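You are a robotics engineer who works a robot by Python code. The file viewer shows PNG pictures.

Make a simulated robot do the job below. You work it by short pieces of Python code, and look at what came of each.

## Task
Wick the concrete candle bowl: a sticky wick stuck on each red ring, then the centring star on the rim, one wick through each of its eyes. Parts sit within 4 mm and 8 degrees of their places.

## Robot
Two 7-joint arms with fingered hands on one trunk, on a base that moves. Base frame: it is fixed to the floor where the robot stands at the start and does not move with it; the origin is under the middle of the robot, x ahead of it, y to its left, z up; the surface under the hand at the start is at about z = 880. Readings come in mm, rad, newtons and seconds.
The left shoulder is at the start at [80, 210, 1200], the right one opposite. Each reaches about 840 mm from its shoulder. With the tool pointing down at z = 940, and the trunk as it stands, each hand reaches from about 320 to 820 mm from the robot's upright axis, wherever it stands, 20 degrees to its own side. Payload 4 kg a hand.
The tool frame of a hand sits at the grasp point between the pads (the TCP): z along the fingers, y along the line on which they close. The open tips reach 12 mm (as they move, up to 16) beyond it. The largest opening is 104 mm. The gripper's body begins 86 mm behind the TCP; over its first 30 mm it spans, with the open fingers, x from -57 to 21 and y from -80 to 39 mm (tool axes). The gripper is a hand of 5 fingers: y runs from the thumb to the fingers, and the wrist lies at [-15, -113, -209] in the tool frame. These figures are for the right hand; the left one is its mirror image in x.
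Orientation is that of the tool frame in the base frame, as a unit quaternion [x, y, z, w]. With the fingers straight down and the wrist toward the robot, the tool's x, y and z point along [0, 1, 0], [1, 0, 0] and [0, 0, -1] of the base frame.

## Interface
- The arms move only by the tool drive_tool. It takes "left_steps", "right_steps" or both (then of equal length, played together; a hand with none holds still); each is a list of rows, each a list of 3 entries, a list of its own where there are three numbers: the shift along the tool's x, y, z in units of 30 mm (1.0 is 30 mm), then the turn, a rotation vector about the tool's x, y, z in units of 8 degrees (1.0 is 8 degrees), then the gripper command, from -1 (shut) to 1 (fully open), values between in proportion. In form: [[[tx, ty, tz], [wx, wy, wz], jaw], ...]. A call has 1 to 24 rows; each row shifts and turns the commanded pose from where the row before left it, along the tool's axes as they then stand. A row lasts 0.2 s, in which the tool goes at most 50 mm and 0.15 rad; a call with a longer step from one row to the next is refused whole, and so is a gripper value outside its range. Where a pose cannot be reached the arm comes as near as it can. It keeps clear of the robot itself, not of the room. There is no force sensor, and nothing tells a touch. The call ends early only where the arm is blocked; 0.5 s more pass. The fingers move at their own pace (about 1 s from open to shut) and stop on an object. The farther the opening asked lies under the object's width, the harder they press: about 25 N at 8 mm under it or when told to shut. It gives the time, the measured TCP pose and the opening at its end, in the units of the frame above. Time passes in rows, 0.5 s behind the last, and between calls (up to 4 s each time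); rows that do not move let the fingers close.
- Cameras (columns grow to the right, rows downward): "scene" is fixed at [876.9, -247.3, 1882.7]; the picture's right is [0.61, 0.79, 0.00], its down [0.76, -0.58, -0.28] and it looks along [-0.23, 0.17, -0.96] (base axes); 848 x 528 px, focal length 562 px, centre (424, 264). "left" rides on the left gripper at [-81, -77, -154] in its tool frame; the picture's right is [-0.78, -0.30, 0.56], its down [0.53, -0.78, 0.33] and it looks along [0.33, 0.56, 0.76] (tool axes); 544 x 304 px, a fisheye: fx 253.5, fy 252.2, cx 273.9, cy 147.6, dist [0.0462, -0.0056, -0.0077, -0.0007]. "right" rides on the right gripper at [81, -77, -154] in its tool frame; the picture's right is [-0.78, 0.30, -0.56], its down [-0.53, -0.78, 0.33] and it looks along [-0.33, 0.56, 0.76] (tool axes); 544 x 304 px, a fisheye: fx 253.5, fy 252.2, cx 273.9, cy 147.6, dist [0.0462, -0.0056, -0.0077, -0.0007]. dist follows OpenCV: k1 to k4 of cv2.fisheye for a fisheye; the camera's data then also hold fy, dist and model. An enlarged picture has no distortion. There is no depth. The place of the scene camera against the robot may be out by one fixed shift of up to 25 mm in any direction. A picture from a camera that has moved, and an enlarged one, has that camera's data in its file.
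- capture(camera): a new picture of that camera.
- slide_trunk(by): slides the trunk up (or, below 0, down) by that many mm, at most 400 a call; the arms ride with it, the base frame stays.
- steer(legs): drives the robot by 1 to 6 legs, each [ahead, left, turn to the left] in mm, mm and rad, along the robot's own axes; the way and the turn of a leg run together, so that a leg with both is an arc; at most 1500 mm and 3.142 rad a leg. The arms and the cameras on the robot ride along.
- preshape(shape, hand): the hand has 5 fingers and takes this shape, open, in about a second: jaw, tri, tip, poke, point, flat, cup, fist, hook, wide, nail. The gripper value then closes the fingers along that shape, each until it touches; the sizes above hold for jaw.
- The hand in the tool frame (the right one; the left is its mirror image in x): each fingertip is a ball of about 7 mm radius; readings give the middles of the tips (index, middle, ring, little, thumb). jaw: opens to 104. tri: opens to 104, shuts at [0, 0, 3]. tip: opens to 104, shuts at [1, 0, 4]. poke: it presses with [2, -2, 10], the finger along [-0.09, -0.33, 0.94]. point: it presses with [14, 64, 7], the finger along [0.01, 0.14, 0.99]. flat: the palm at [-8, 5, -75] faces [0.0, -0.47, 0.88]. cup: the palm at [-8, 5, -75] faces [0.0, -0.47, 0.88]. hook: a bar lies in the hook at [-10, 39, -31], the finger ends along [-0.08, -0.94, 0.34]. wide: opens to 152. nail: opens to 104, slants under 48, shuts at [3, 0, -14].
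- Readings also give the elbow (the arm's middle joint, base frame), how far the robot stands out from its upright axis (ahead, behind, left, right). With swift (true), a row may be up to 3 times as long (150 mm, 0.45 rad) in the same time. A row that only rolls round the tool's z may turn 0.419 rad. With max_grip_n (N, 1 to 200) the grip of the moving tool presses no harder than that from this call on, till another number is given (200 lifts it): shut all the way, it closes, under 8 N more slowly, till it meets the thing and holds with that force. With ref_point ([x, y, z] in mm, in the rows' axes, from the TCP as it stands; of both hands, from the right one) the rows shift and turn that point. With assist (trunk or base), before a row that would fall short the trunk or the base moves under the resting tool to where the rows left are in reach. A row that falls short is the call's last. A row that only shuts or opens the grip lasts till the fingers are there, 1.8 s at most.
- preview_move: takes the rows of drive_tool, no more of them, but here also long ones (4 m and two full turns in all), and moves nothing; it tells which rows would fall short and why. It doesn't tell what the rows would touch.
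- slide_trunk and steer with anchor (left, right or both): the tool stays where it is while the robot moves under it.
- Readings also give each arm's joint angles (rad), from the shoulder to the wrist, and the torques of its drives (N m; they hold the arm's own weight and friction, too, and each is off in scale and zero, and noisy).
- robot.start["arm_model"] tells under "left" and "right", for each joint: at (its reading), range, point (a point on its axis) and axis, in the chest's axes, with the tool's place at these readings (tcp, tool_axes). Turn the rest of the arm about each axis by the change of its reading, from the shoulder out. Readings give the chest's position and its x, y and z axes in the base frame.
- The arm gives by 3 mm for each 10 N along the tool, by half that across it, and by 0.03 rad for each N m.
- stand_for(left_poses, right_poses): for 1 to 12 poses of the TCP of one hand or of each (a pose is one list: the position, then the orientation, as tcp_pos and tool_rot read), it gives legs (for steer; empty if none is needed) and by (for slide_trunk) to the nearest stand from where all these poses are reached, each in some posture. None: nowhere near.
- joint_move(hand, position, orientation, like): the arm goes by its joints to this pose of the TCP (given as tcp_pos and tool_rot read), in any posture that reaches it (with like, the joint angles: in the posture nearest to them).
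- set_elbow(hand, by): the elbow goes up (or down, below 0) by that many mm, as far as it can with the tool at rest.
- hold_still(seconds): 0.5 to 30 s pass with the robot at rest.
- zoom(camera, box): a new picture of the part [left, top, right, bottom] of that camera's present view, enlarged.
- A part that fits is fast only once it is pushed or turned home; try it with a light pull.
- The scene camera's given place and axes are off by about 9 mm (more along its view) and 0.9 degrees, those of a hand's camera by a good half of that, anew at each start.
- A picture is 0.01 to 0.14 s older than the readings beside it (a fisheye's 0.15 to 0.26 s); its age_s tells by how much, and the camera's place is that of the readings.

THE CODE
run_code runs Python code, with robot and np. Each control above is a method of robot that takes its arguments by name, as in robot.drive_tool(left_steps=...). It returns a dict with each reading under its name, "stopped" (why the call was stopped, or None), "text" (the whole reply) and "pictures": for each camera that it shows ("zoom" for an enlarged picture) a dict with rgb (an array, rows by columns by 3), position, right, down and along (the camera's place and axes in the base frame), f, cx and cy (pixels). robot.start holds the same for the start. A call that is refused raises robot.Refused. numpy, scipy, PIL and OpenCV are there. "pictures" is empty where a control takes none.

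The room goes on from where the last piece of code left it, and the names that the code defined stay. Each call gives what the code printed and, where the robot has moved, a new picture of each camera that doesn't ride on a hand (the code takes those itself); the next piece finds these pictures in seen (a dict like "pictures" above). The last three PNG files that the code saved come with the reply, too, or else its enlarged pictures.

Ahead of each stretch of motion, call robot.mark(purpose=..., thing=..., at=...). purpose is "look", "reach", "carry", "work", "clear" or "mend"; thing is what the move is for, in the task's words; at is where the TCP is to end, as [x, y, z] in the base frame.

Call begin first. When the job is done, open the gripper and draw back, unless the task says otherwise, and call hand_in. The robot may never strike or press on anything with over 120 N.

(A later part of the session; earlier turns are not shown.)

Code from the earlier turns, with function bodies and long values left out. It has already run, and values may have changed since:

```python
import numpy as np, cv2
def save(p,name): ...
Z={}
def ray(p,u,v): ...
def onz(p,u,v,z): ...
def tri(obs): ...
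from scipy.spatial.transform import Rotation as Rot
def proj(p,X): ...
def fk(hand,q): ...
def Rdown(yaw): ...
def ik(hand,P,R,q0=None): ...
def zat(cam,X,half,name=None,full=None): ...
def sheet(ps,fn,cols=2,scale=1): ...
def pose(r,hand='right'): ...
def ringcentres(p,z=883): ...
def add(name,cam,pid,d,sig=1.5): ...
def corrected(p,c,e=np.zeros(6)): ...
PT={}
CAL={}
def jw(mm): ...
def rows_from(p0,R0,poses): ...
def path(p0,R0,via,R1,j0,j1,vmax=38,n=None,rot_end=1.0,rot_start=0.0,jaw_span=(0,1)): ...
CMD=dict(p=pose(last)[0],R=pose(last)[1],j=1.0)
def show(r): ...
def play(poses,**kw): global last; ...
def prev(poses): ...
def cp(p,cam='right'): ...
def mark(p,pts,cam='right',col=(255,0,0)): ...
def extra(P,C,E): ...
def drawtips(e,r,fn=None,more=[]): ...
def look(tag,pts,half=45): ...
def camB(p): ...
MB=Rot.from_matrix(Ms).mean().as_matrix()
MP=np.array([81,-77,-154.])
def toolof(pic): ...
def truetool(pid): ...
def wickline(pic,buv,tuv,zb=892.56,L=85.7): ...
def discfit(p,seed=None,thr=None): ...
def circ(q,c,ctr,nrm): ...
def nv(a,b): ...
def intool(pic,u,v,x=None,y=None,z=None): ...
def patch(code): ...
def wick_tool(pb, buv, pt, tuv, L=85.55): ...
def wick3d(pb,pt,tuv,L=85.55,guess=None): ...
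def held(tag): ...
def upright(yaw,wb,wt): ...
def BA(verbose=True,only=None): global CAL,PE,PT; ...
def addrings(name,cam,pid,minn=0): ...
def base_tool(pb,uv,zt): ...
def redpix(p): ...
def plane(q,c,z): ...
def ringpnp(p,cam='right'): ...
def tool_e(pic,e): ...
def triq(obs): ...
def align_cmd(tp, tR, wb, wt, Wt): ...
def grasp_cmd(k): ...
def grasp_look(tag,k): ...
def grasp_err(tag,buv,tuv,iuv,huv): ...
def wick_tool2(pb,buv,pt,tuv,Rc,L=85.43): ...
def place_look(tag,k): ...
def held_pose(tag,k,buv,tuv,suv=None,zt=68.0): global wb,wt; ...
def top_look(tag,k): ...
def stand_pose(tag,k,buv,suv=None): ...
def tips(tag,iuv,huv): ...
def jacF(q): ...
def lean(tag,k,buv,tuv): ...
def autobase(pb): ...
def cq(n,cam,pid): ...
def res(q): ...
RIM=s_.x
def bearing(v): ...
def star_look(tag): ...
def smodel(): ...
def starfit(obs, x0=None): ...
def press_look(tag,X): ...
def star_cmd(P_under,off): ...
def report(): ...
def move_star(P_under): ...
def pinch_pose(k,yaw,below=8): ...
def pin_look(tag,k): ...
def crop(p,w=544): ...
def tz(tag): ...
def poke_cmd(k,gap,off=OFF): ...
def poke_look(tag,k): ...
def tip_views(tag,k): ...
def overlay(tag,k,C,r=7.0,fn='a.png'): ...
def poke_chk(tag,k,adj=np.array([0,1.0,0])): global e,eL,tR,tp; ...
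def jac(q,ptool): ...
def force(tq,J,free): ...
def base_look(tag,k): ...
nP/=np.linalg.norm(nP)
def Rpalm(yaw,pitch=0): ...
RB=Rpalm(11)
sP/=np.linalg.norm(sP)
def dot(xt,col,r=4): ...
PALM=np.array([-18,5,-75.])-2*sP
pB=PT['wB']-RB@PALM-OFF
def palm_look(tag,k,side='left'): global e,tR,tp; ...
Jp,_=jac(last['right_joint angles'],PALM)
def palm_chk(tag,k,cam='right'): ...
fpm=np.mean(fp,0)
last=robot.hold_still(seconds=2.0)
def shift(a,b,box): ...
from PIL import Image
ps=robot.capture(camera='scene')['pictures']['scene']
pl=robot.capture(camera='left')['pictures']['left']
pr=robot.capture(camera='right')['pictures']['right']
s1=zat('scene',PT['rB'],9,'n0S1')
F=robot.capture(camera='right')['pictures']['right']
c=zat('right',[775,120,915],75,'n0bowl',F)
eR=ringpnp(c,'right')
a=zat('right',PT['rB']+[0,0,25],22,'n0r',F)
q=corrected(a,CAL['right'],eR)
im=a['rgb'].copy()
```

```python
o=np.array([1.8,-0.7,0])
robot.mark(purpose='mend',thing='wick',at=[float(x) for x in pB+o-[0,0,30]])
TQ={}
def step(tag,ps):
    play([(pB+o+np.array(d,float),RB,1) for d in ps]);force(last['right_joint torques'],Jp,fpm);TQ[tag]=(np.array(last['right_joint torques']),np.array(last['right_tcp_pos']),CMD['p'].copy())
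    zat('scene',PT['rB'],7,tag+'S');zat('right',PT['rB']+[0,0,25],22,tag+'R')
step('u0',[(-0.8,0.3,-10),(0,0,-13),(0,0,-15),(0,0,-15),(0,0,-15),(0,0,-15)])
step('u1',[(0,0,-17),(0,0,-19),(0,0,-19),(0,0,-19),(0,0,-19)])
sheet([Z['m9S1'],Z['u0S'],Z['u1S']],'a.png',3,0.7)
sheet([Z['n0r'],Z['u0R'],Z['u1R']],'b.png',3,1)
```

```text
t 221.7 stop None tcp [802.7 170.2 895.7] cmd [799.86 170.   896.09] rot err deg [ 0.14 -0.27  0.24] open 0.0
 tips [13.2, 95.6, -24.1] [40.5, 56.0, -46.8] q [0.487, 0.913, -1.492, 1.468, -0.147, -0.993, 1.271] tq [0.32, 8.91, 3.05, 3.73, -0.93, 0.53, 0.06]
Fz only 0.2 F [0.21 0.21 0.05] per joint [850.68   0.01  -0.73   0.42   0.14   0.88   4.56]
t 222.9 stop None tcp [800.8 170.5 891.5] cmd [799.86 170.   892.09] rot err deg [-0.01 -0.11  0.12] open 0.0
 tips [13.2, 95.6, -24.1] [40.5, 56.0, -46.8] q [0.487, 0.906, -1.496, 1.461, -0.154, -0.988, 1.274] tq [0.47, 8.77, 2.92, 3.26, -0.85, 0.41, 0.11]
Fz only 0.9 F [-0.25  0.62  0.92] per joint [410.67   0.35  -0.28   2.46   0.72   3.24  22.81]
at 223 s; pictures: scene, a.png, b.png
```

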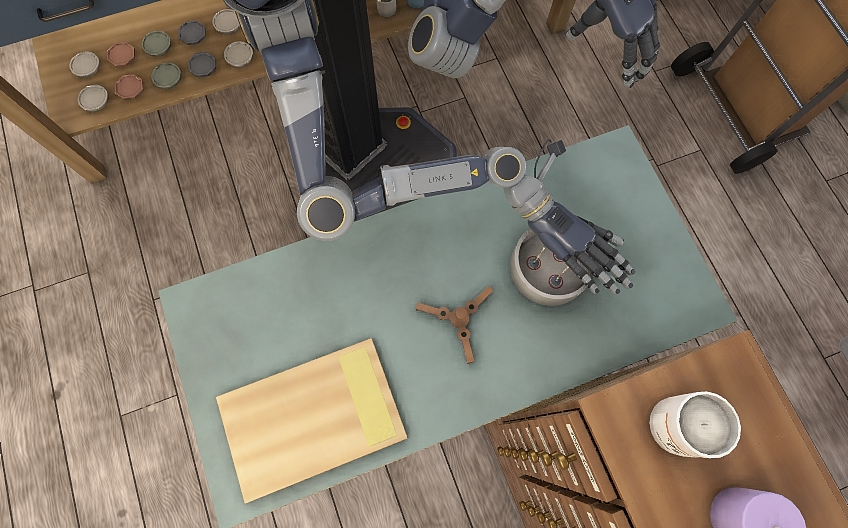

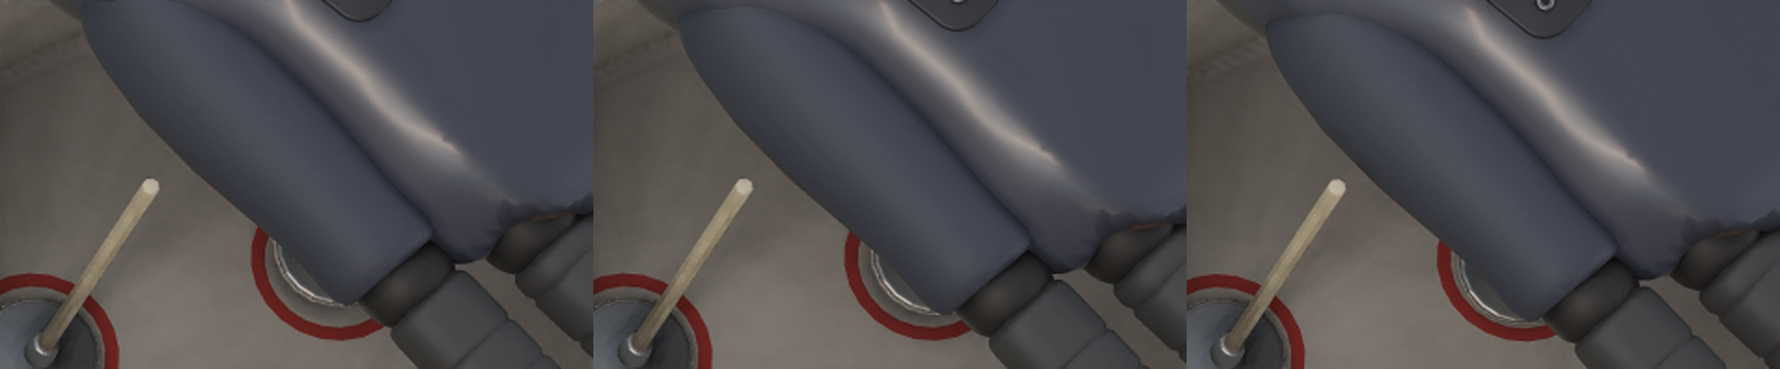

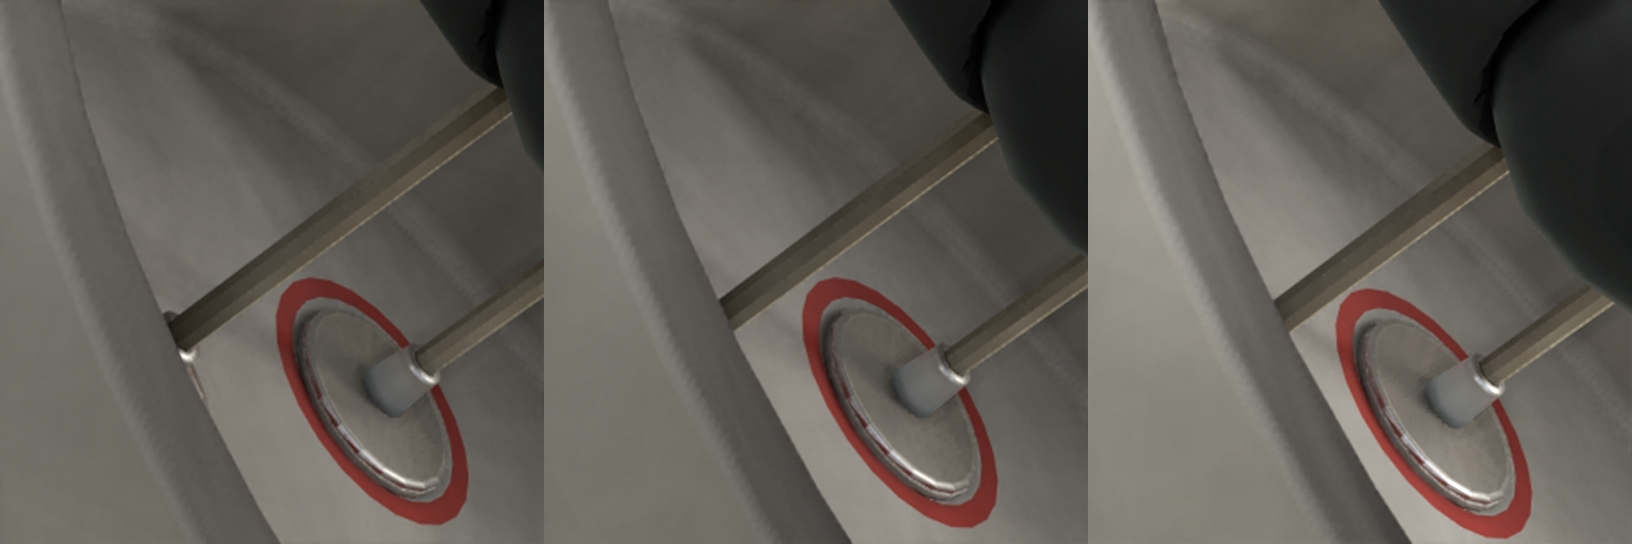

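```python
step('u2',[(0,-.2,-22),(0,-.5,-26),(0,-.9,-30),(0,-.9,-30),(0,-.9,-30),(0,-.9,-30),(0,-.9,-30),(0,-.9,-30)])
step('u3',[(0,-.5,-26),(0,-.2,-22),(0,0,-19),(0,0,-19),(0,0,-19),(0,0,-19)])
step('u4',[(0,0,-17.5),(0,0,-17.5),(0,0,-17.5)])
step('u5',[(0,0,-16),(0,0,-16),(0,0,-16)])
crop=lambda n:cv2.resize(Z[n]['rgb'][300:510,330:580],None,fx=2,fy=2,interpolation=cv2.INTER_CUBIC)
sheet([crop(n+'S') for n in ('u0','u1','u2','u3','u4','u5')],'a.png',3,1)
```

```text
t 224.5 stop None tcp [800.3 169.7 890.6] cmd [799.86 169.1  881.09] rot err deg [-0.61 -0.26  0.23] open 0.0
 tips [13.2, 95.6, -24.1] [40.5, 56.0, -46.8] q [0.482, 0.915, -1.508, 1.445, -0.152, -0.984, 1.283] tq [1.29, 3.1, -0.76, 0.19, 0.88, -0.43, 0.25]
Fz only 14.0 F [ 0.17  1.88 13.64] per joint [-1994.7     14.43    12.28    15.74    13.26    19.71    73.91]
t 225.8 stop None tcp [802.4 169.1 891.6] cmd [799.86 170.   892.09] rot err deg [-0.1  -0.21  0.19] open 0.0
 tips [13.2, 95.6, -24.1] [40.5, 56.0, -46.8] q [0.487, 0.911, -1.503, 1.456, -0.154, -0.984, 1.285] tq [0.64, 8.01, 2.31, 3.89, -0.88, 0.59, 0.17]
Fz only 0.6 F [ 0.72 -0.06  0.4 ] per joint [-88.     2.24   1.8   -0.27   0.51  -0.29  44.71]
t 226.5 stop None tcp [801.5 169.5 892.3] cmd [799.86 170.   893.59] rot err deg [ 0.07 -0.35  0.22] open 0.0
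 tips [13.2, 95.6, -24.1] [40.5, 56.0, -46.8] q [0.49, 0.911, -1.503, 1.463, -0.154, -0.986, 1.283] tq [0.47, 9.1, 3.04, 4.09, -1.04, 0.59, 0.1]
Fz only -0.6 F [ 0.65  0.22 -0.87] per joint [410.67  -0.47  -0.69  -1.14  -0.65  -0.29  19.16]
t 227.2 stop None tcp [801.1 170.2 893.7] cmd [799.86 170.   895.09] rot err deg [ 0.07 -0.35  0.22] open 0.0
 tips [13.2, 95.6, -24.1] [40.5, 56.0, -46.8] q [0.489, 0.913, -1.501, 1.464, -0.152, -0.991, 1.281] tq [0.75, 9.2, 3.01, 3.86, -0.9, 0.56, 0.12]
Fz only 0.2 F [-0.12  0.05  0.24] per joint [-410.67   -0.71   -0.59   -0.14    0.36    0.29   26.46]
at 227 s; pictures: scene, a.png
```

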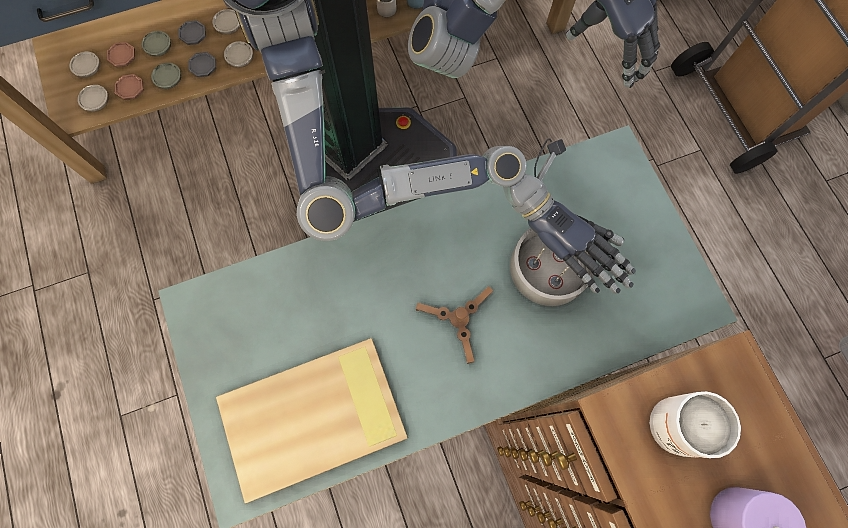

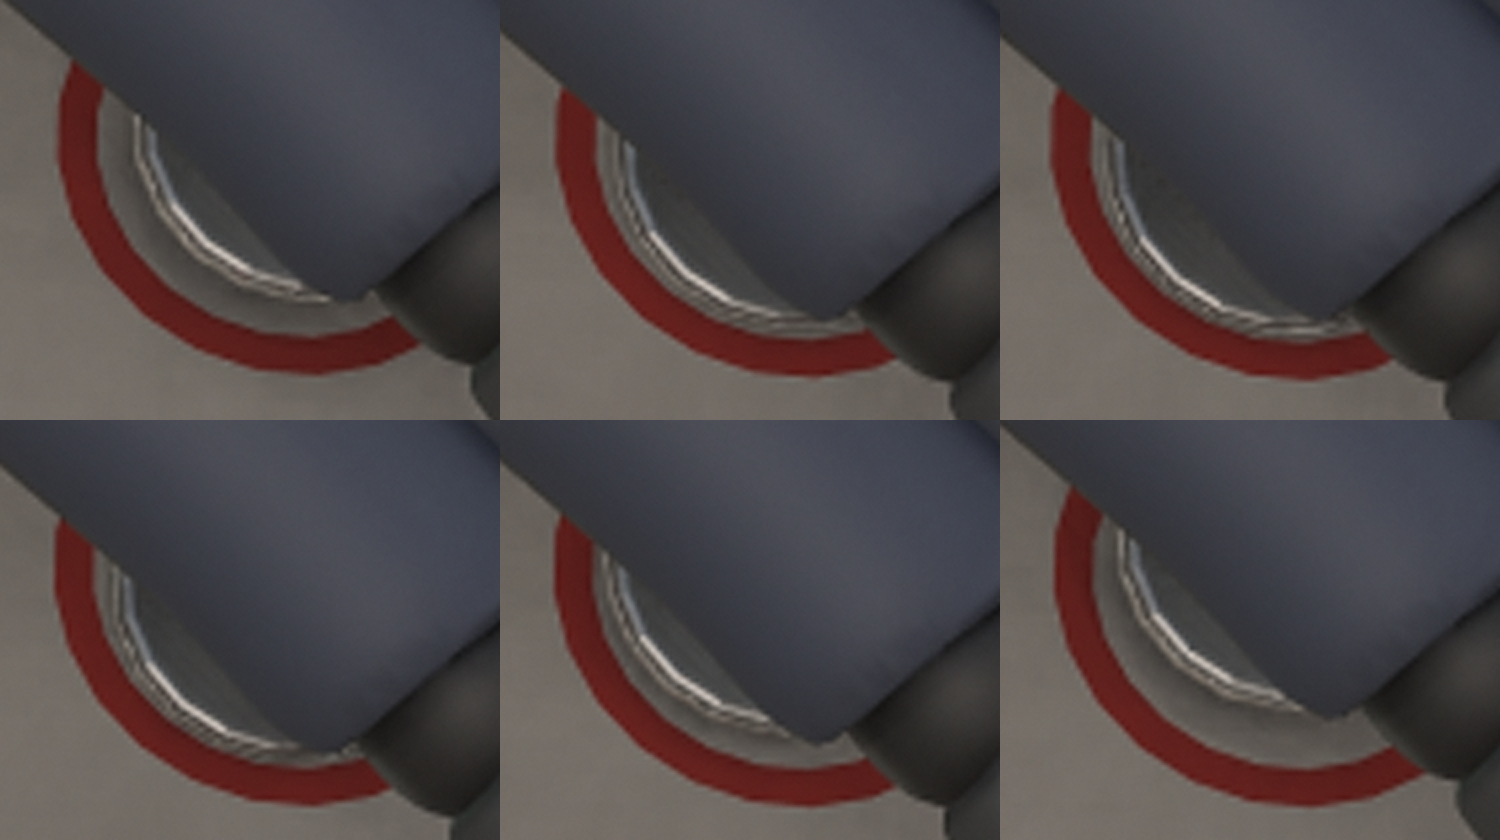

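```python
S=corrected(robot.capture(camera='scene')['pictures']['scene'],CAL['scene'],PE['s'])
for u,v in ((160,291),(628,127),(737,322),(218,520)): print('table',onz(S,u,v,880))
for u,v in ((417,306),(492,290),(470,362)): print('star',onz(S,u,v,895))
print(MP, MB)
pL0,RL0=pose(last,'left');print(pL0,RL0)
def RpalmL(yaw,pitch=0): return Rpalm(yaw,pitch)
Rt=Rpalm(-40,12);print('finger dir',Rt@sP,'palm normal',Rt@nP)
FORK=np.array([21.8,0,0])+ (np.array([0,106.9,-19.5])+np.array([0,97.9,-23.8]))/2
print(FORK,FORK@sP)
for W in ([620,-50],[640,-30],[660,0],[650,-80]):
  for yr,yl in ((50,-40),(35,-45),(25,-55)):
    W3=np.array(W+[880.])
    Rr=Rpalm(yr);off=RB.T@(pB+o+[0,0,-18.3]-PT['rB'])
    pr_=W3+Rr@off
    Rl=Rpalm(yl,12);pl_=W3+[0,0,11]-Rl@(FORK-15*sP)
    r=robot.stand_for(right_poses=[list(map(float,pr_))+list(map(float,Rot.from_matrix(Rr).as_quat()))],left_poses=[list(map(float,pl_))+list(map(float,Rot.from_matrix(Rl).as_quat()))])
    print(W,yr,yl,pr_,pl_,r['text'][:150].replace('\n',' | '))
```

```text
table [ 390.03 -478.9   880.  ]
table [645.61 436.71 880.  ]
table [1055.79  324.42  880.  ]
table [ 782.37 -589.46  880.  ]
star [ 691.97 -123.34  895.  ]
star [748.46   2.38 895.  ]
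star [ 826.08 -108.5   895.  ]
[  81.  -77. -154.] [[-0.78 -0.54 -0.33]
 [ 0.3  -0.78  0.56]
 [-0.56  0.33  0.76]]
[ 589.2  307.2 1138.5] [[-0.17  0.99 -0.  ]
 [ 0.99  0.17 -0.  ]
 [ 0.   -0.   -1.  ]]
finger dir [ 0.75 -0.63 -0.21] palm normal [-0.16  0.13 -0.98]
[ 21.8  102.4  -21.65] 80.12501555320779
[620, -50] 50 -40 [627.47 -13.06 880.9 ] [546.46 -16.75 838.67] legs: [] | by: 0.0
[620, -50] 35 -45 [636.77 -16.26 880.9 ] [549.64 -10.47 838.67] legs: [] | by: 0.0
[620, -50] 25 -55 [642.38 -19.68 880.9 ] [557.57   1.15 838.67] legs: [] | by: 0.0
[640, -30] 50 -40 [647.47   6.94 880.9 ] [566.46   3.25 838.67] legs: [] | by: 0.0
[640, -30] 35 -45 [656.77   3.74 880.9 ] [569.64   9.53 838.67] legs: [] | by: 0.0
[640, -30] 25 -55 [662.38   0.32 880.9 ] [577.57  21.15 838.67] legs: [] | by: 0.0
[660, 0] 50 -40 [667.47  36.94 880.9 ] [586.46  33.25 838.67] legs: [] | by: 0.0
[660, 0] 35 -45 [676.77  33.74 880.9 ] [589.64  39.53 838.67] legs: [] | by: 0.0
[660, 0] 25 -55 [682.38  30.32 880.9 ] [597.57  51.15 838.67] legs: [] | by: 0.0
[650, -80] 50 -40 [657.47 -43.06 880.9 ] [576.46 -46.75 838.67] legs: [] | by: 0.0
[650, -80] 35 -45 [666.77 -46.26 880.9 ] [579.64 -40.47 838.67] legs: [] | by: 0.0
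[650, -80] 25 -55 [672.38 -49.68 880.9 ] [587.57 -28.85 838.67] legs: [] | by: 0.0
at 227 s; pictures: scene
```

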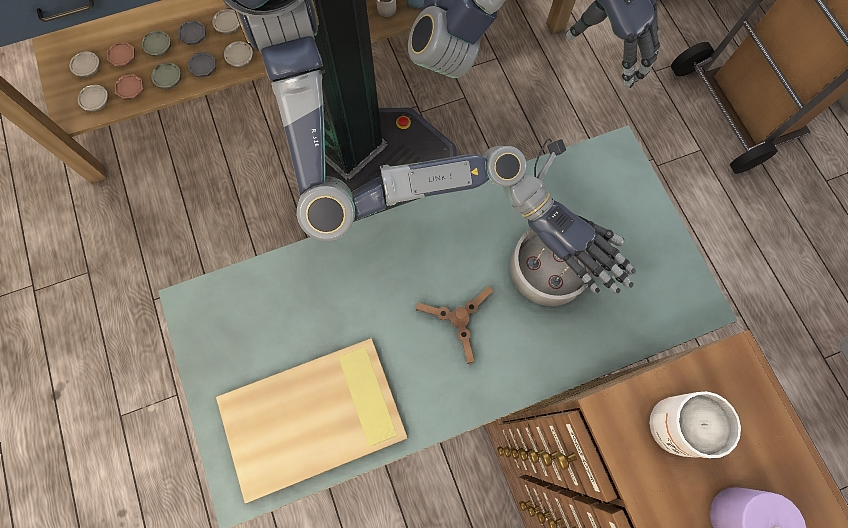

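```python
offB=RB.T@(pB+o+[0,0,-18.3]-PT['rB'])
CL={'p':np.array([590.0,307.2,1139.2]),'R':Rdown(9.75),'j':1}
def prevL(poses):
    r=robot.preview_move(left_steps=rows_from(CL['p'],CL['R'],poses));print(len(poses),r['text']);return r
def playL(poses,**kw):
    global last
    last=robot.drive_tool(left_steps=rows_from(CL['p'],CL['R'],poses),**kw)
    CL.update(p=np.array(poses[-1][0],float),R=poses[-1][1],j=poses[-1][2])
    p,R=pose(last,'left');print('t',last['time_s'],'stop',last['stopped'],'Ltcp',p,'cmd',CL['p'],'rot err',np.degrees(Rot.from_matrix(R@CL['R'].T).as_rotvec()),'q',last['left_joint angles'],'tq',last['left_joint torques'],'elbow',last['left_elbow']);return last
def wickpath(via,R1,**kw):
    x0=CMD['p']-CMD['R']@offB
    return [(P+R@offB,R,j) for P,R,j in path(x0,CMD['R'],via,R1,1,1,**kw)]
W=np.array([635,-35,880.])
for yr in (50,40,30):
    ps=wickpath([[770.8,146,930],[762,146,952],[700,135,955],[655,40,930],W+[0,0,18],W+[0,0,4]],Rpalm(yr),n=22,rot_start=.25,rot_end=.9)
    print('right',yr);prev(ps)
for yl in (-40,-50):
    Rl=Rpalm(yl,12);d=Rot.from_euler('z',yl,degrees=True).apply([1,0,0])
    pl_=W+[0,0,11]-Rl@(FORK-15*sP)
    ps=path(CL['p'],CL['R'],[pl_-70*d+[0,40,120],pl_-50*d+[0,0,15]],Rl,1,1,vmax=35,rot_end=.8)
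    print('left',yl);prevL(ps)
```

```text
right 50
22 every row is in reach
right fingertips at the last pose, as now bent (base frame): [[682.0, 65.0, 950.0], [707.0, 59.0, 952.0], [717.0, 37.0, 951.0], [718.0, 4.0, 951.0], [631.0, 48.0, 952.0]]
right 40
22 every row is in reach
right fingertips at the last pose, as now bent (base frame): [[699.0, 56.0, 950.0], [722.0, 45.0, 952.0], [729.0, 22.0, 951.0], [724.0, -11.0, 951.0], [646.0, 47.0, 952.0]]
right 30
22 every row is in reach
right fingertips at the last pose, as now bent (base frame): [[714.0, 44.0, 950.0], [735.0, 29.0, 952.0], [737.0, 5.0, 951.0], [727.0, -26.0, 951.0], [660.0, 45.0, 952.0]]
left -40
17 left hand would fall short: row 8, 9, 10, 11, 12, 13, 14, 15, 16, 17 (row 8: the arm would meet the other arm; short by 6.0 mm and 0.017 rad; another posture of the arm reaches the last pose; with assist the robot looks for a place from which the rows are in reach)
left fingertips at the last pose, as now bent (base frame): [[560.0, -9.0, 867.0], [572.0, 3.0, 866.0], [583.0, 16.0, 870.0], [586.0, 33.0, 888.0], [477.0, 68.0, 836.0]]
left -50
16 left hand would fall short: row 8, 9, 10, 11, 12, 13, 14, 15, 16 (row 8: the arm would meet the other arm; short by 32.0 mm and 0.105 rad; another posture of the arm reaches the last pose; with assist the robot looks for a place from which the rows are in reach)
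left fingertips at the last pose, as now bent (base frame): [[565.0, 3.0, 867.0], [579.0, 13.0, 866.0], [592.0, 24.0, 871.0], [598.0, 40.0, 888.0], [497.0, 93.0, 836.0]]
at 227 s; pictures: scene
```

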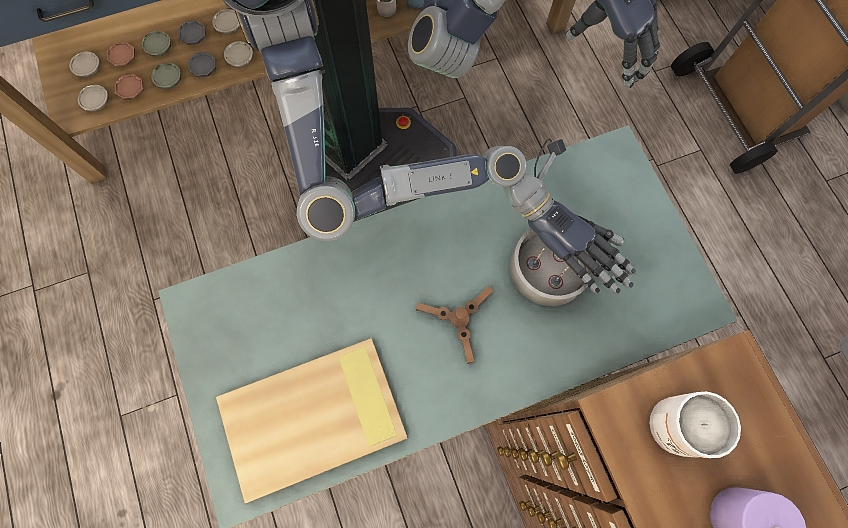

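```python
Rr=Rpalm(50)
ps=wickpath([[770.8,146,930],[762,146,953],[695,132,956],[648,35,938],W+[0,0,20],W+[0,0,4]],Rr,n=24,rot_start=.25,rot_end=.9)
tips=np.array(last['right_fingertips'])
roots=np.array([[6,45,-62],[-11,47,-60],[-28,45,-62],[-45,38,-66],[15,-10,-75]])
pts=np.concatenate([np.linspace(a,b,8) for a,b in zip(roots,tips)])
mn=[]
for P,R,j in ps:
    X=P+pts@R.T;xb=P-R@offB;dd=[]
    for k in 'AC':
        t=PT['w'+k];dz=np.clip(X[:,2]-t[2],0,None);dd.append(np.hypot(np.linalg.norm(X[:,:2]-t[:2],axis=1),dz).min()-9)
    mn.append((round(min(dd)),round(np.linalg.norm(xb[:2]-PT['wA'][:2])),round(np.linalg.norm(xb[:2]-np.array(RIM[:2]))),round(xb[2])))
print(mn)
if min(m[0] for m in mn)>3:
    robot.mark(purpose='mend',thing='wick',at=[float(x) for x in ps[-1][0]])
    play(ps)
    last=robot.hold_still(seconds=1.0)
    F=robot.capture(camera='right')['pictures']['right'];Z['v0F']=F
    a=zat('right',W+[0,0,30],50,'v0R',F)
    Image.fromarray(F['rgb']).resize((1088,608)).save('r.png');sheet([a],'a.png',1,1.5)
```

```text
[(12, 52, 30, 896), (12, 52, 30, 901), (13, 52, 30, 909), (19, 52, 30, 921), (30, 52, 30, 935), (43, 50, 31, 951), (43, 49, 41, 955), (40, 52, 54, 955), (39, 60, 70, 956), (43, 71, 85, 956), (40, 77, 97, 954), (33, 84, 107, 952), (30, 92, 118, 949), (29, 102, 129, 946), (23, 113, 142, 942), (22, 126, 155, 937), (27, 139, 168, 932), (33, 152, 182, 926), (42, 165, 195, 918), (50, 174, 204, 909), (53, 178, 207, 899), (53, 178, 207, 891), (53, 178, 207, 886), (53, 178, 207, 884)]
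t 232.5 stop None tcp [645.    1.5 883. ] cmd [642.47   1.94 884.9 ] rot err deg [ 0.07 -0.04  0.11] open 0.0
 tips [13.2, 95.6, -24.1] [40.5, 56.0, -46.8] q [1.431, 1.391, -2.194, 1.857, 0.326, 0.134, 0.794] tq [0.45, 7.64, 3.32, 2.62, 0.06, 1.17, 0.15]
at 233 s; pictures: scene, r.png, a.png
```

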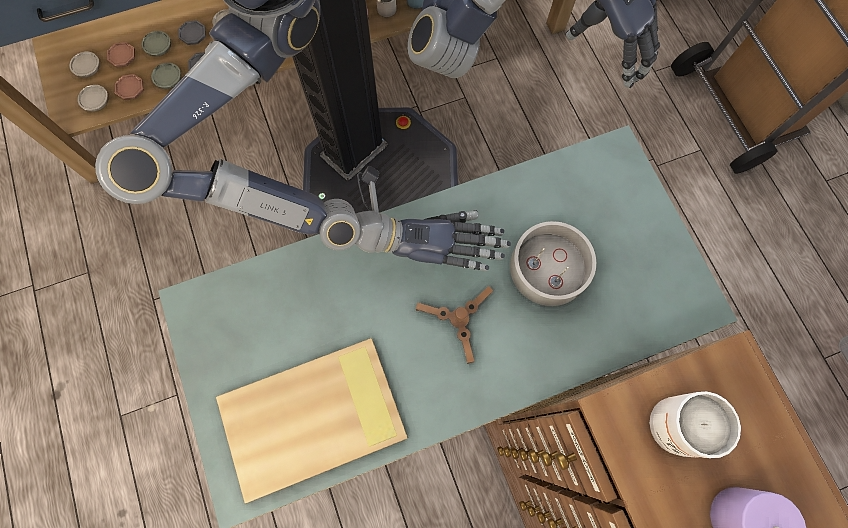

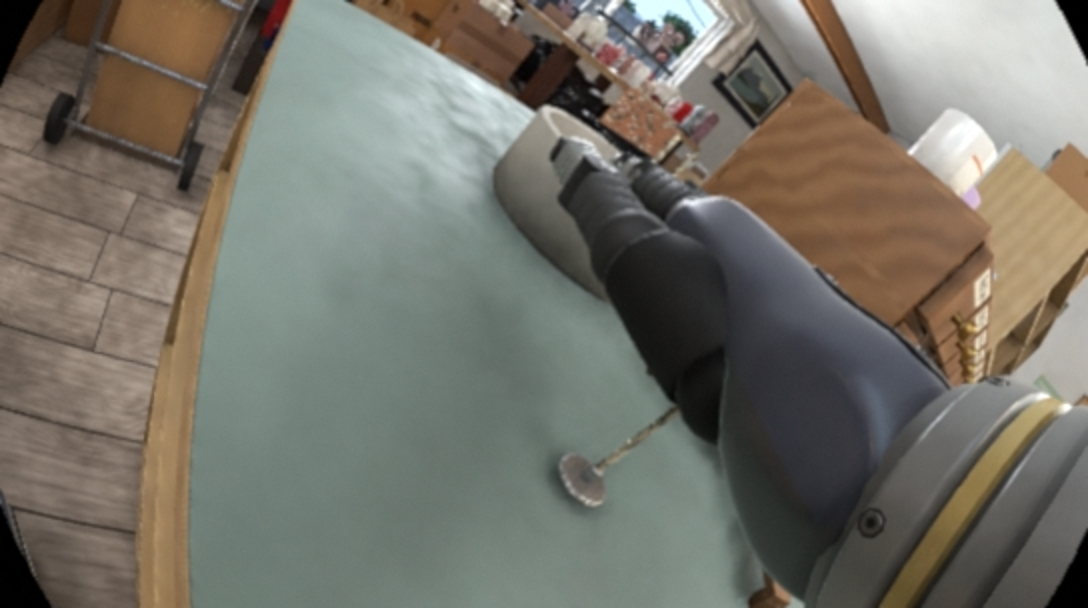

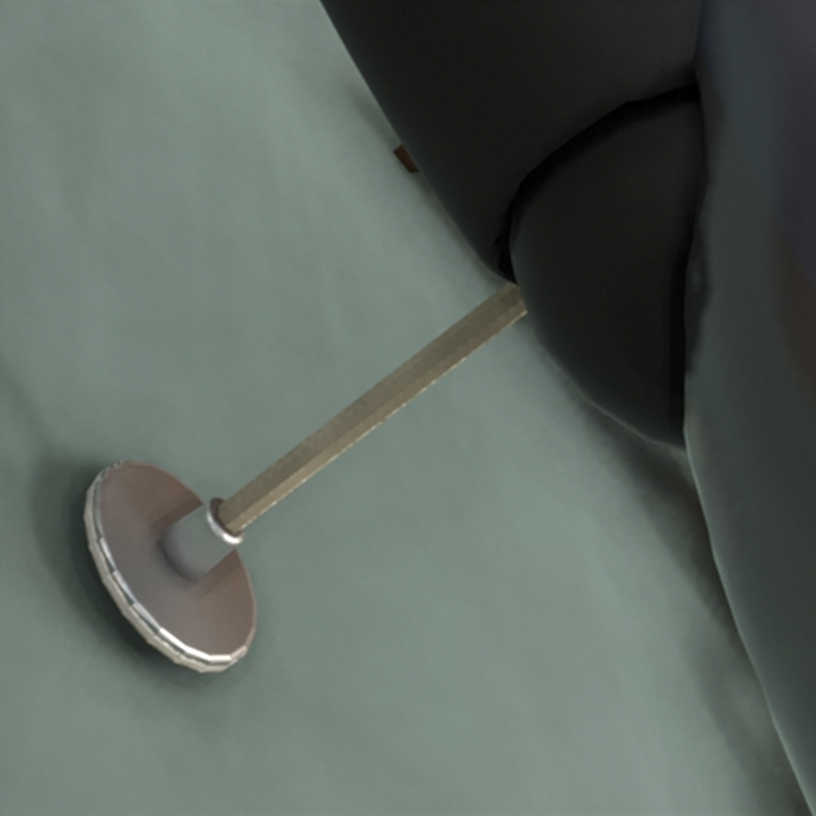

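```python
for yl in (-30,-40,-50):
    Rl=Rpalm(yl,12);d=Rot.from_euler('z',yl,degrees=True).apply([1,0,0])
    pl_=W+[0,0,11]-Rl@(FORK-15*sP)
    ps=path(CL['p'],CL['R'],[pl_-95*d+[0,40,130],pl_-60*d+[0,0,20],pl_-20*d,pl_],Rl,1,1,vmax=35,rot_end=.65)
    print('left',yl);prevL(ps)
print(last['left_joint angles'], robot.start['arm_model']['left']['range'] if 'range' in robot.start['arm_model']['left'] else robot.start['arm_model']['left'])
```

```text
left -30
20 every row is in reach
left fingertips at the last pose, as now bent (base frame): [[600.0, -47.0, 852.0], [609.0, -33.0, 851.0], [618.0, -18.0, 856.0], [618.0, -1.0, 873.0], [505.0, 14.0, 821.0]]
left -40
19 every row is in reach
left fingertips at the last pose, as now bent (base frame): [[598.0, -41.0, 852.0], [610.0, -29.0, 851.0], [621.0, -16.0, 856.0], [624.0, 1.0, 873.0], [516.0, 36.0, 821.0]]
left -50
18 every row is in reach
left fingertips at the last pose, as now bent (base frame): [[598.0, -35.0, 852.0], [611.0, -25.0, 851.0], [624.0, -14.0, 856.0], [631.0, 2.0, 873.0], [530.0, 55.0, 821.0]]
[-0.916, 1.3, 0.642, 1.916, -1.052, -2.012, -0.511] [[-1.8675, 1.8675], [-1.15192, 2.16421], [-2.56563, 2.56563], [0.03491, 2.56563], [-2.86234, 2.86234], [-2.00713, 2.00713], [-3.00197, 3.00197]]
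at 233 s; pictures: scene
```

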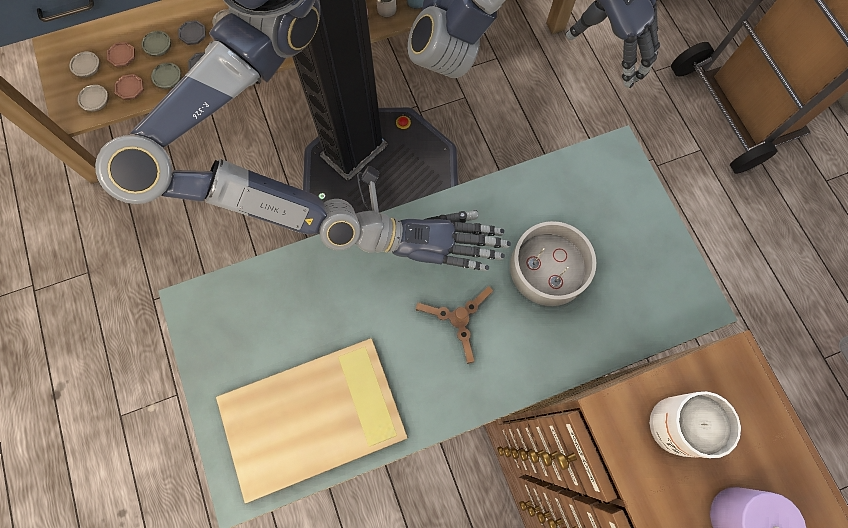

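```python
yl=-40;Rl=Rpalm(yl,12);dL=Rot.from_euler('z',yl,degrees=True).apply([1,0,0]);eL_=np.array([-dL[1],dL[0],0])
FK=FORK-15*sP
def forkpath(via,R1,**kw):
    x0=CL['p']+CL['R']@FK
    return [(P-R@FK,R,j) for P,R,j in path(x0,CL['R'],via,R1,1,1,**kw)]
handR=np.r_[pts,np.linspace([-15,-113,-209],[-15,20,-80],10),np.linspace([-15,-90,-190],[81,-77,-154],6),np.linspace([5,-30,-105],[5,35,-70],5),np.linspace([-45,-30,-105],[-45,35,-70],5)]
rad=np.r_[np.full(len(pts),11),np.linspace(45,22,10),np.full(6,22),np.full(10,16)]
handL=handR*[-1,1,1]
XR=CMD['p']+handR@CMD['R'].T
ps=forkpath([W-150*dL+[0,25,140],W-112*dL+[0,0,48],W-50*dL+[0,0,22]],Rl,vmax=36,rot_end=.7)
out=[]
for P,R,j in ps:
    X=P+handL@R.T;D=np.linalg.norm(X[:,None]-XR[None],axis=2)-rad[:,None]-rad[None]
    out.append((round(D.min()),round((X[:,2]-rad).min())))
print(out);r=prevL(ps)
if min(o_[0] for o_ in out)>10 and 'every row' in r['text']:
    robot.mark(purpose='mend',thing='wick',at=[float(x) for x in ps[-1][0]])
    robot.preshape(shape='flat',hand='left')
    playL(ps+[ps[-1]]*3)
    print(last['left_fingertips'])
    F=robot.capture(camera='right')['pictures']['right'];Z['v1F']=F
    G=robot.capture(camera='left')['pictures']['left'];Z['v1G']=G
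    Image.fromarray(F['rgb']).resize((1088,608)).save('r.png');Image.fromarray(G['rgb']).resize((1088,608)).save('l.png')
```

```text
[(293, 1148), (288, 1147), (281, 1145), (267, 1141), (251, 1135), (232, 1126), (210, 1114), (190, 1100), (170, 1083), (147, 1063), (126, 1041), (95, 1017), (68, 991), (55, 960), (48, 930), (36, 908), (27, 897), (24, 891), (24, 888), (23, 887)]
20 every row is in reach
left fingertips at the last pose, as now bent (base frame): [[560.0, -9.0, 863.0], [572.0, 3.0, 863.0], [583.0, 16.0, 867.0], [586.0, 33.0, 884.0], [478.0, 68.0, 832.0]]
t 239.9 stop None Ltcp [520.8  31.8 850.2] cmd [523.16  30.39 849.67] rot err [ 0.25  0.01 -0.05] q [-1.578, 0.103, 0.679, 1.84, -0.079, -0.993, 0.009] tq [-0.22, 4.94, -0.82, 6.9, 0.23, 0.95, -0.04] elbow [193.5, 326.3, 901.2]
[[-10.8, 93.3, -21.2], [9.5, 106.4, -18.3], [33.0, 96.8, -24.1], [55.2, 72.5, -32.8], [-39.8, 56.4, -46.3]]
at 240 s; pictures: scene, r.png, l.png
```

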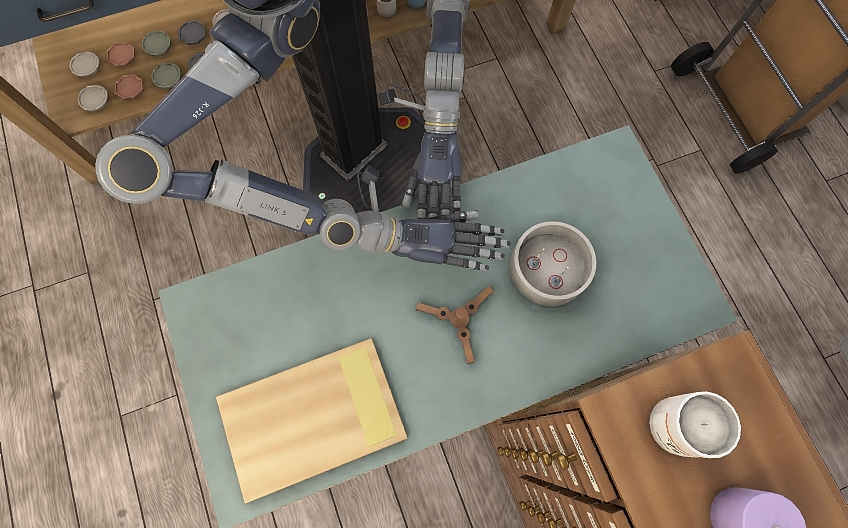

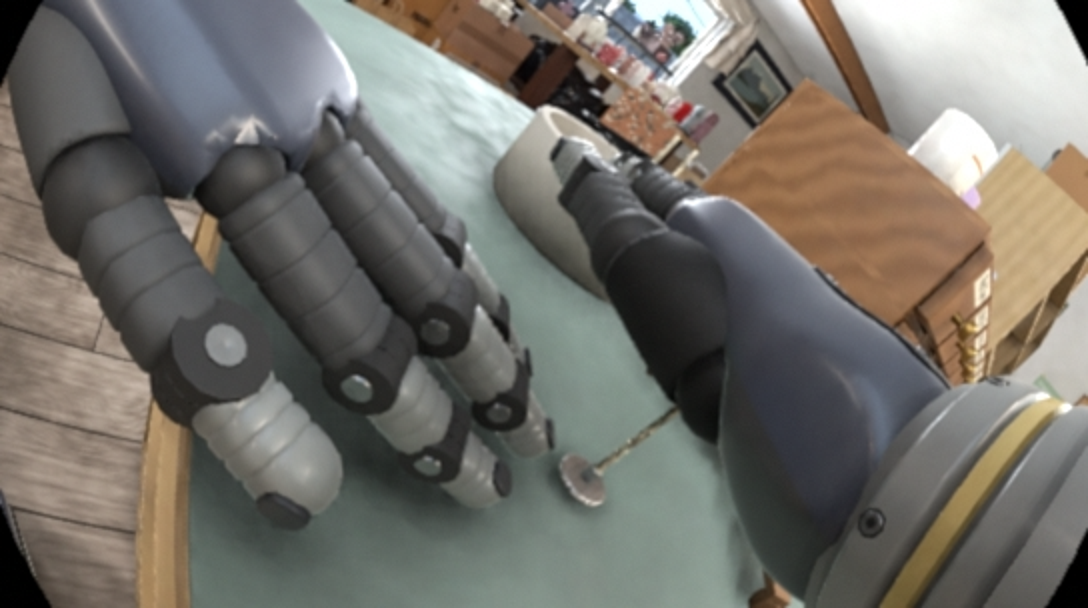

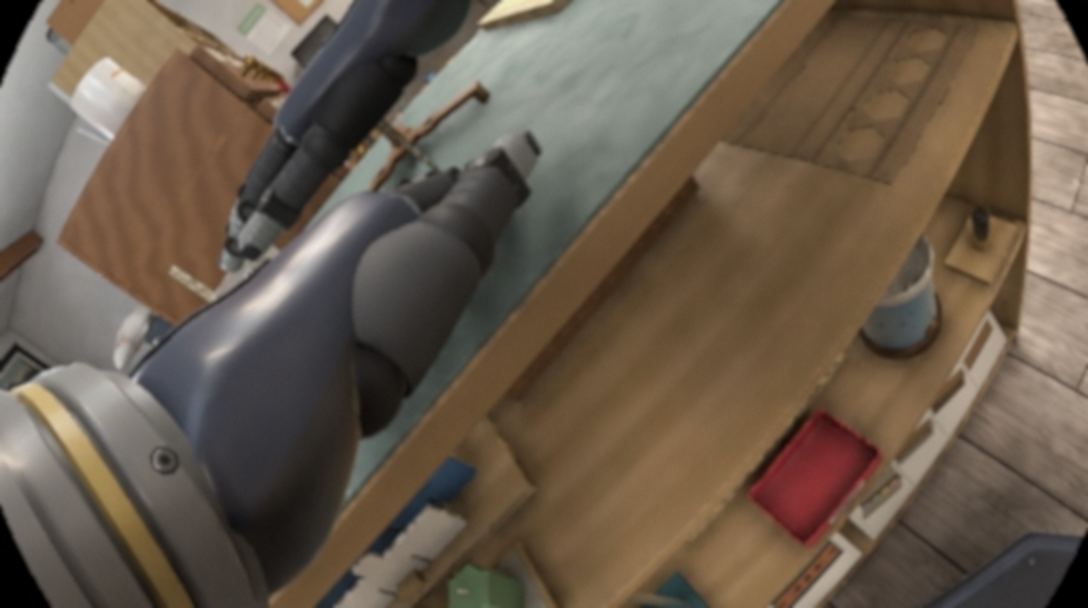

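```python
tL=np.array(last['left_fingertips']);XL=CL['p']+tL@CL['R'].T
print('tips world',XL,'rel W (along,lat,z)',np.c_[(XL-W)@dL,(XL-W)@eL_,XL[:,2]-880])
a=zat('right',W-20*dL+[0,0,20],60,'v1R',Z['v1F']);q=corrected(a,CAL['right'])
im=a['rgb'].copy()
for x,y in proj(q,XL): cv2.circle(im,(int(x),int(y)),3,(255,0,0),-1)
for x,y in proj(q,np.array([W+[0,0,z] for z in range(0,60,10)])): cv2.circle(im,(int(x),int(y)),2,(0,0,255),-1)
sheet([im],'a.png',1,2)
s=zat('scene',W-50*dL+[0,0,20],28,'v1S');qs=corrected(s,CAL['scene'],PE['s']);im=s['rgb'].copy()
for x,y in proj(qs,XL): cv2.circle(im,(int(x),int(y)),3,(255,0,0),-1)
for x,y in proj(qs,np.array([W-t*dL+[0,0,22] for t in range(0,140,10)])): cv2.circle(im,(int(x),int(y)),2,(0,0,255),-1)
sheet([im],'b.png',1,1.6)
l=zat('left',W+[0,0,35],40,'v1L',Z['v1G']);ql=corrected(l,CAL['left']);im=l['rgb'].copy()
for x,y in proj(ql,XL): cv2.circle(im,(int(x),int(y)),3,(255,0,0),-1)
for x,y in proj(ql,np.array([W+[0,0,z] for z in range(0,90,10)])): cv2.circle(im,(int(x),int(y)),2,(0,0,255),-1)
sheet([im],'c.png',1,1.6)
```

```text
tips world [[580.38 -31.73 895.92]
 [603.69 -24.78 896.77]
 [610.49   0.18 899.68]
 [605.03  33.75 901.3 ]
 [529.25 -26.68 909.8 ]] rel W (along,lat,z) [[-43.95 -32.6   15.92]
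 [-30.56 -12.3   16.77]
 [-41.39  11.2   19.68]
 [-67.15  33.4   21.3 ]
 [-86.36 -61.6   29.8 ]]
at 240 s; pictures: a.png, b.png, c.png
```

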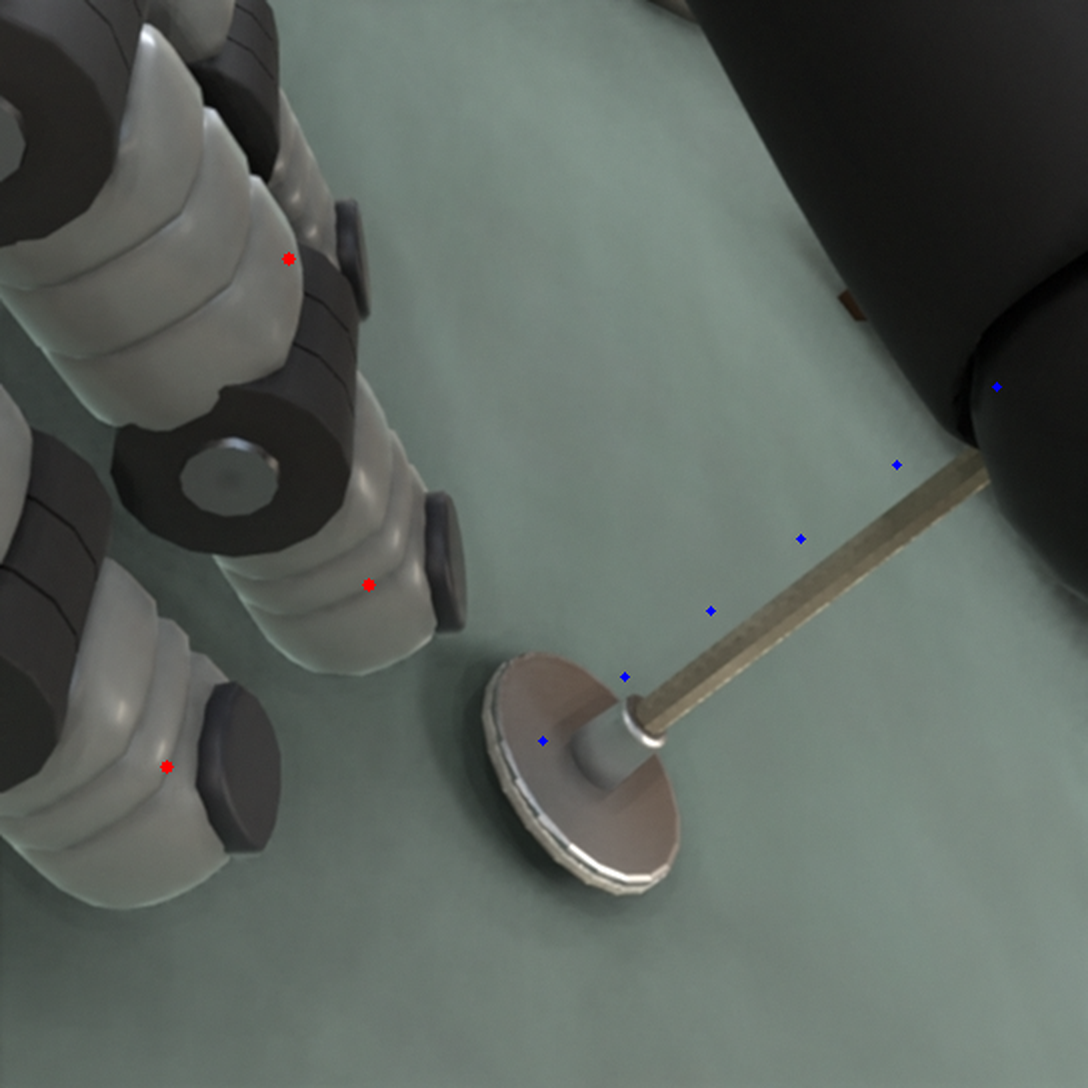

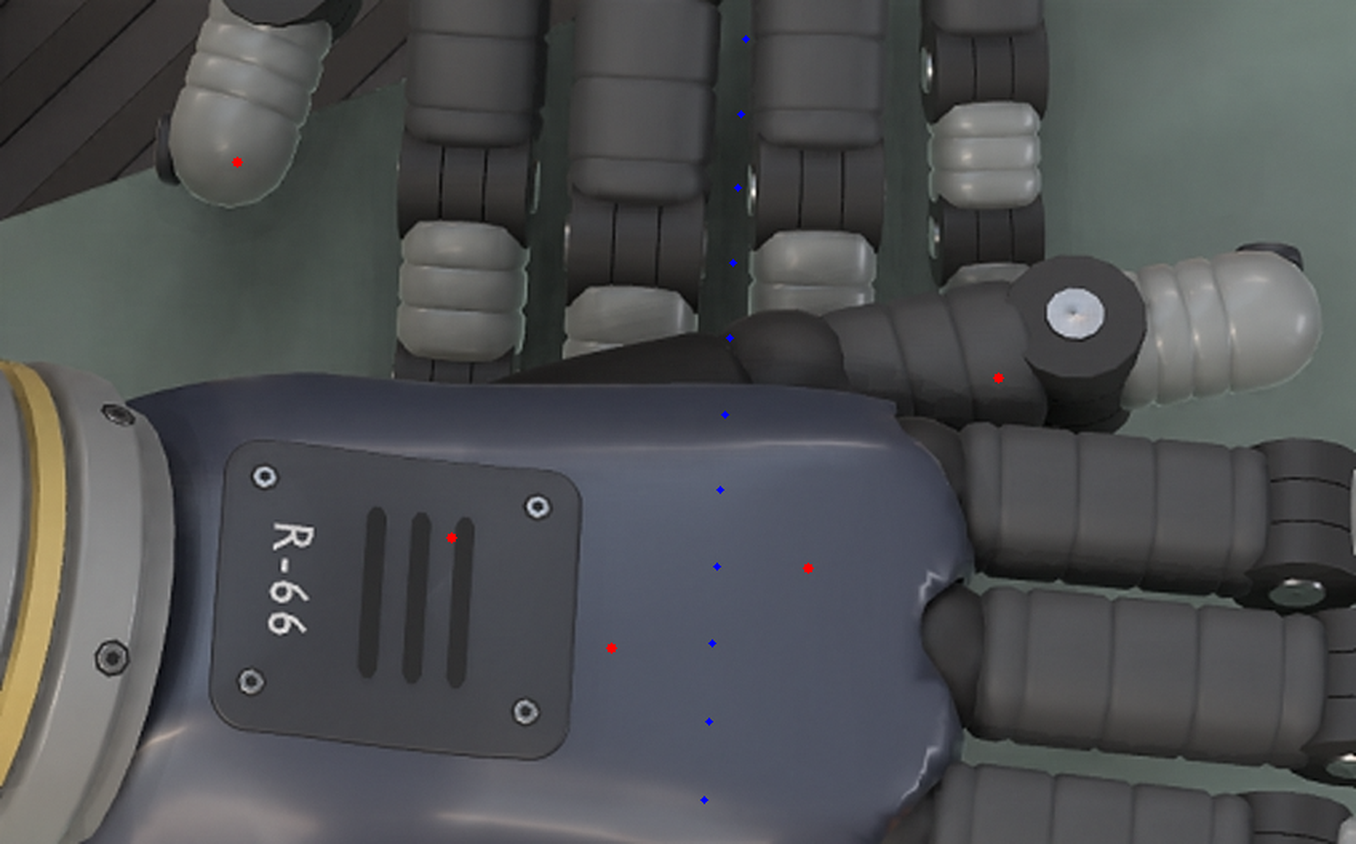

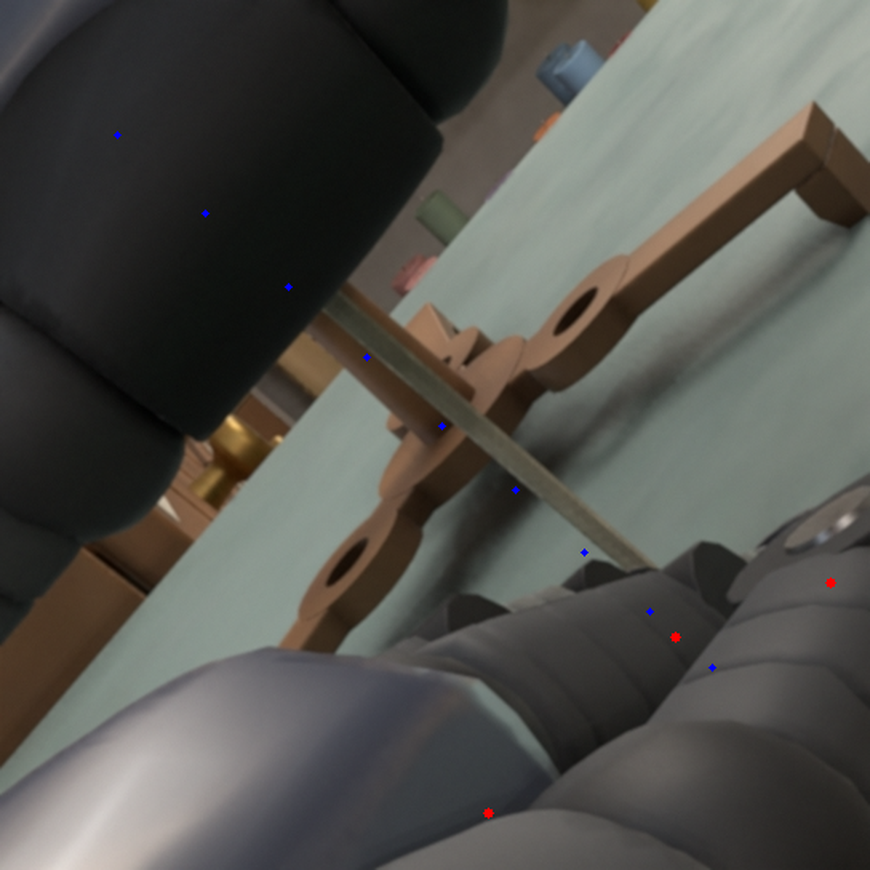

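```python
fr=[last['right_joint torques']]
Jr,_=jac(np.array(last['right_joint angles']),PALM)
pW=CMD['p']-[0,0,4]
robot.mark(purpose='mend',thing='wick',at=[float(x) for x in pW-[0,0,1]])
play([(pW+[0,0,dz],Rr,1) for dz in (2,0,-1,-1,-1,-1)]);print(Jr);force(last['right_joint torques'],Jr,np.mean(fr,0))
F=robot.capture(camera='right')['pictures']['right'];Z['v2F']=F
a=zat('right',W+[0,0,15],30,'v2D',F)
b=zat('right',(XL[0]+XL[1])/2,36,'v2T',F)
c=zat('right',XL[4],40,'v2H',F)
sheet([a],'a.png',1,2);sheet([b],'b.png',1,2);sheet([c],'c.png',1,2)
print(last['left_fingertips'])
```

```text
t 241.2 stop None tcp [645.4  -0.4 880.1] cmd [642.47   1.94 879.9 ] rot err deg [-0.02 -0.28  0.16] open 0.0
 tips [13.2, 95.6, -24.1] [40.5, 56.0, -46.8] q [1.426, 1.382, -2.196, 1.848, 0.325, 0.136, 0.789] tq [0.39, 6.99, 2.37, 2.53, -0.07, 0.59, 0.08]
[[ 0.03  0.08  0.24 -0.26  0.03 -0.07  0.01]
 [-0.36 -0.24  0.01  0.35 -0.02  0.12 -0.01]
 [ 0.    0.08  0.35  0.18  0.01  0.11 -0.  ]]
Fz only 3.7 F [-0.78 -0.14  3.53] per joint [-5889.31     0.49     1.94    -0.56     6.63     4.19     7.41]
[[-10.8, 93.3, -21.2], [9.5, 106.4, -18.3], [33.0, 96.8, -24.1], [55.2, 72.5, -32.8], [-39.8, 56.4, -46.3]]
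at 241 s; pictures: scene, a.png, b.png, c.png
```

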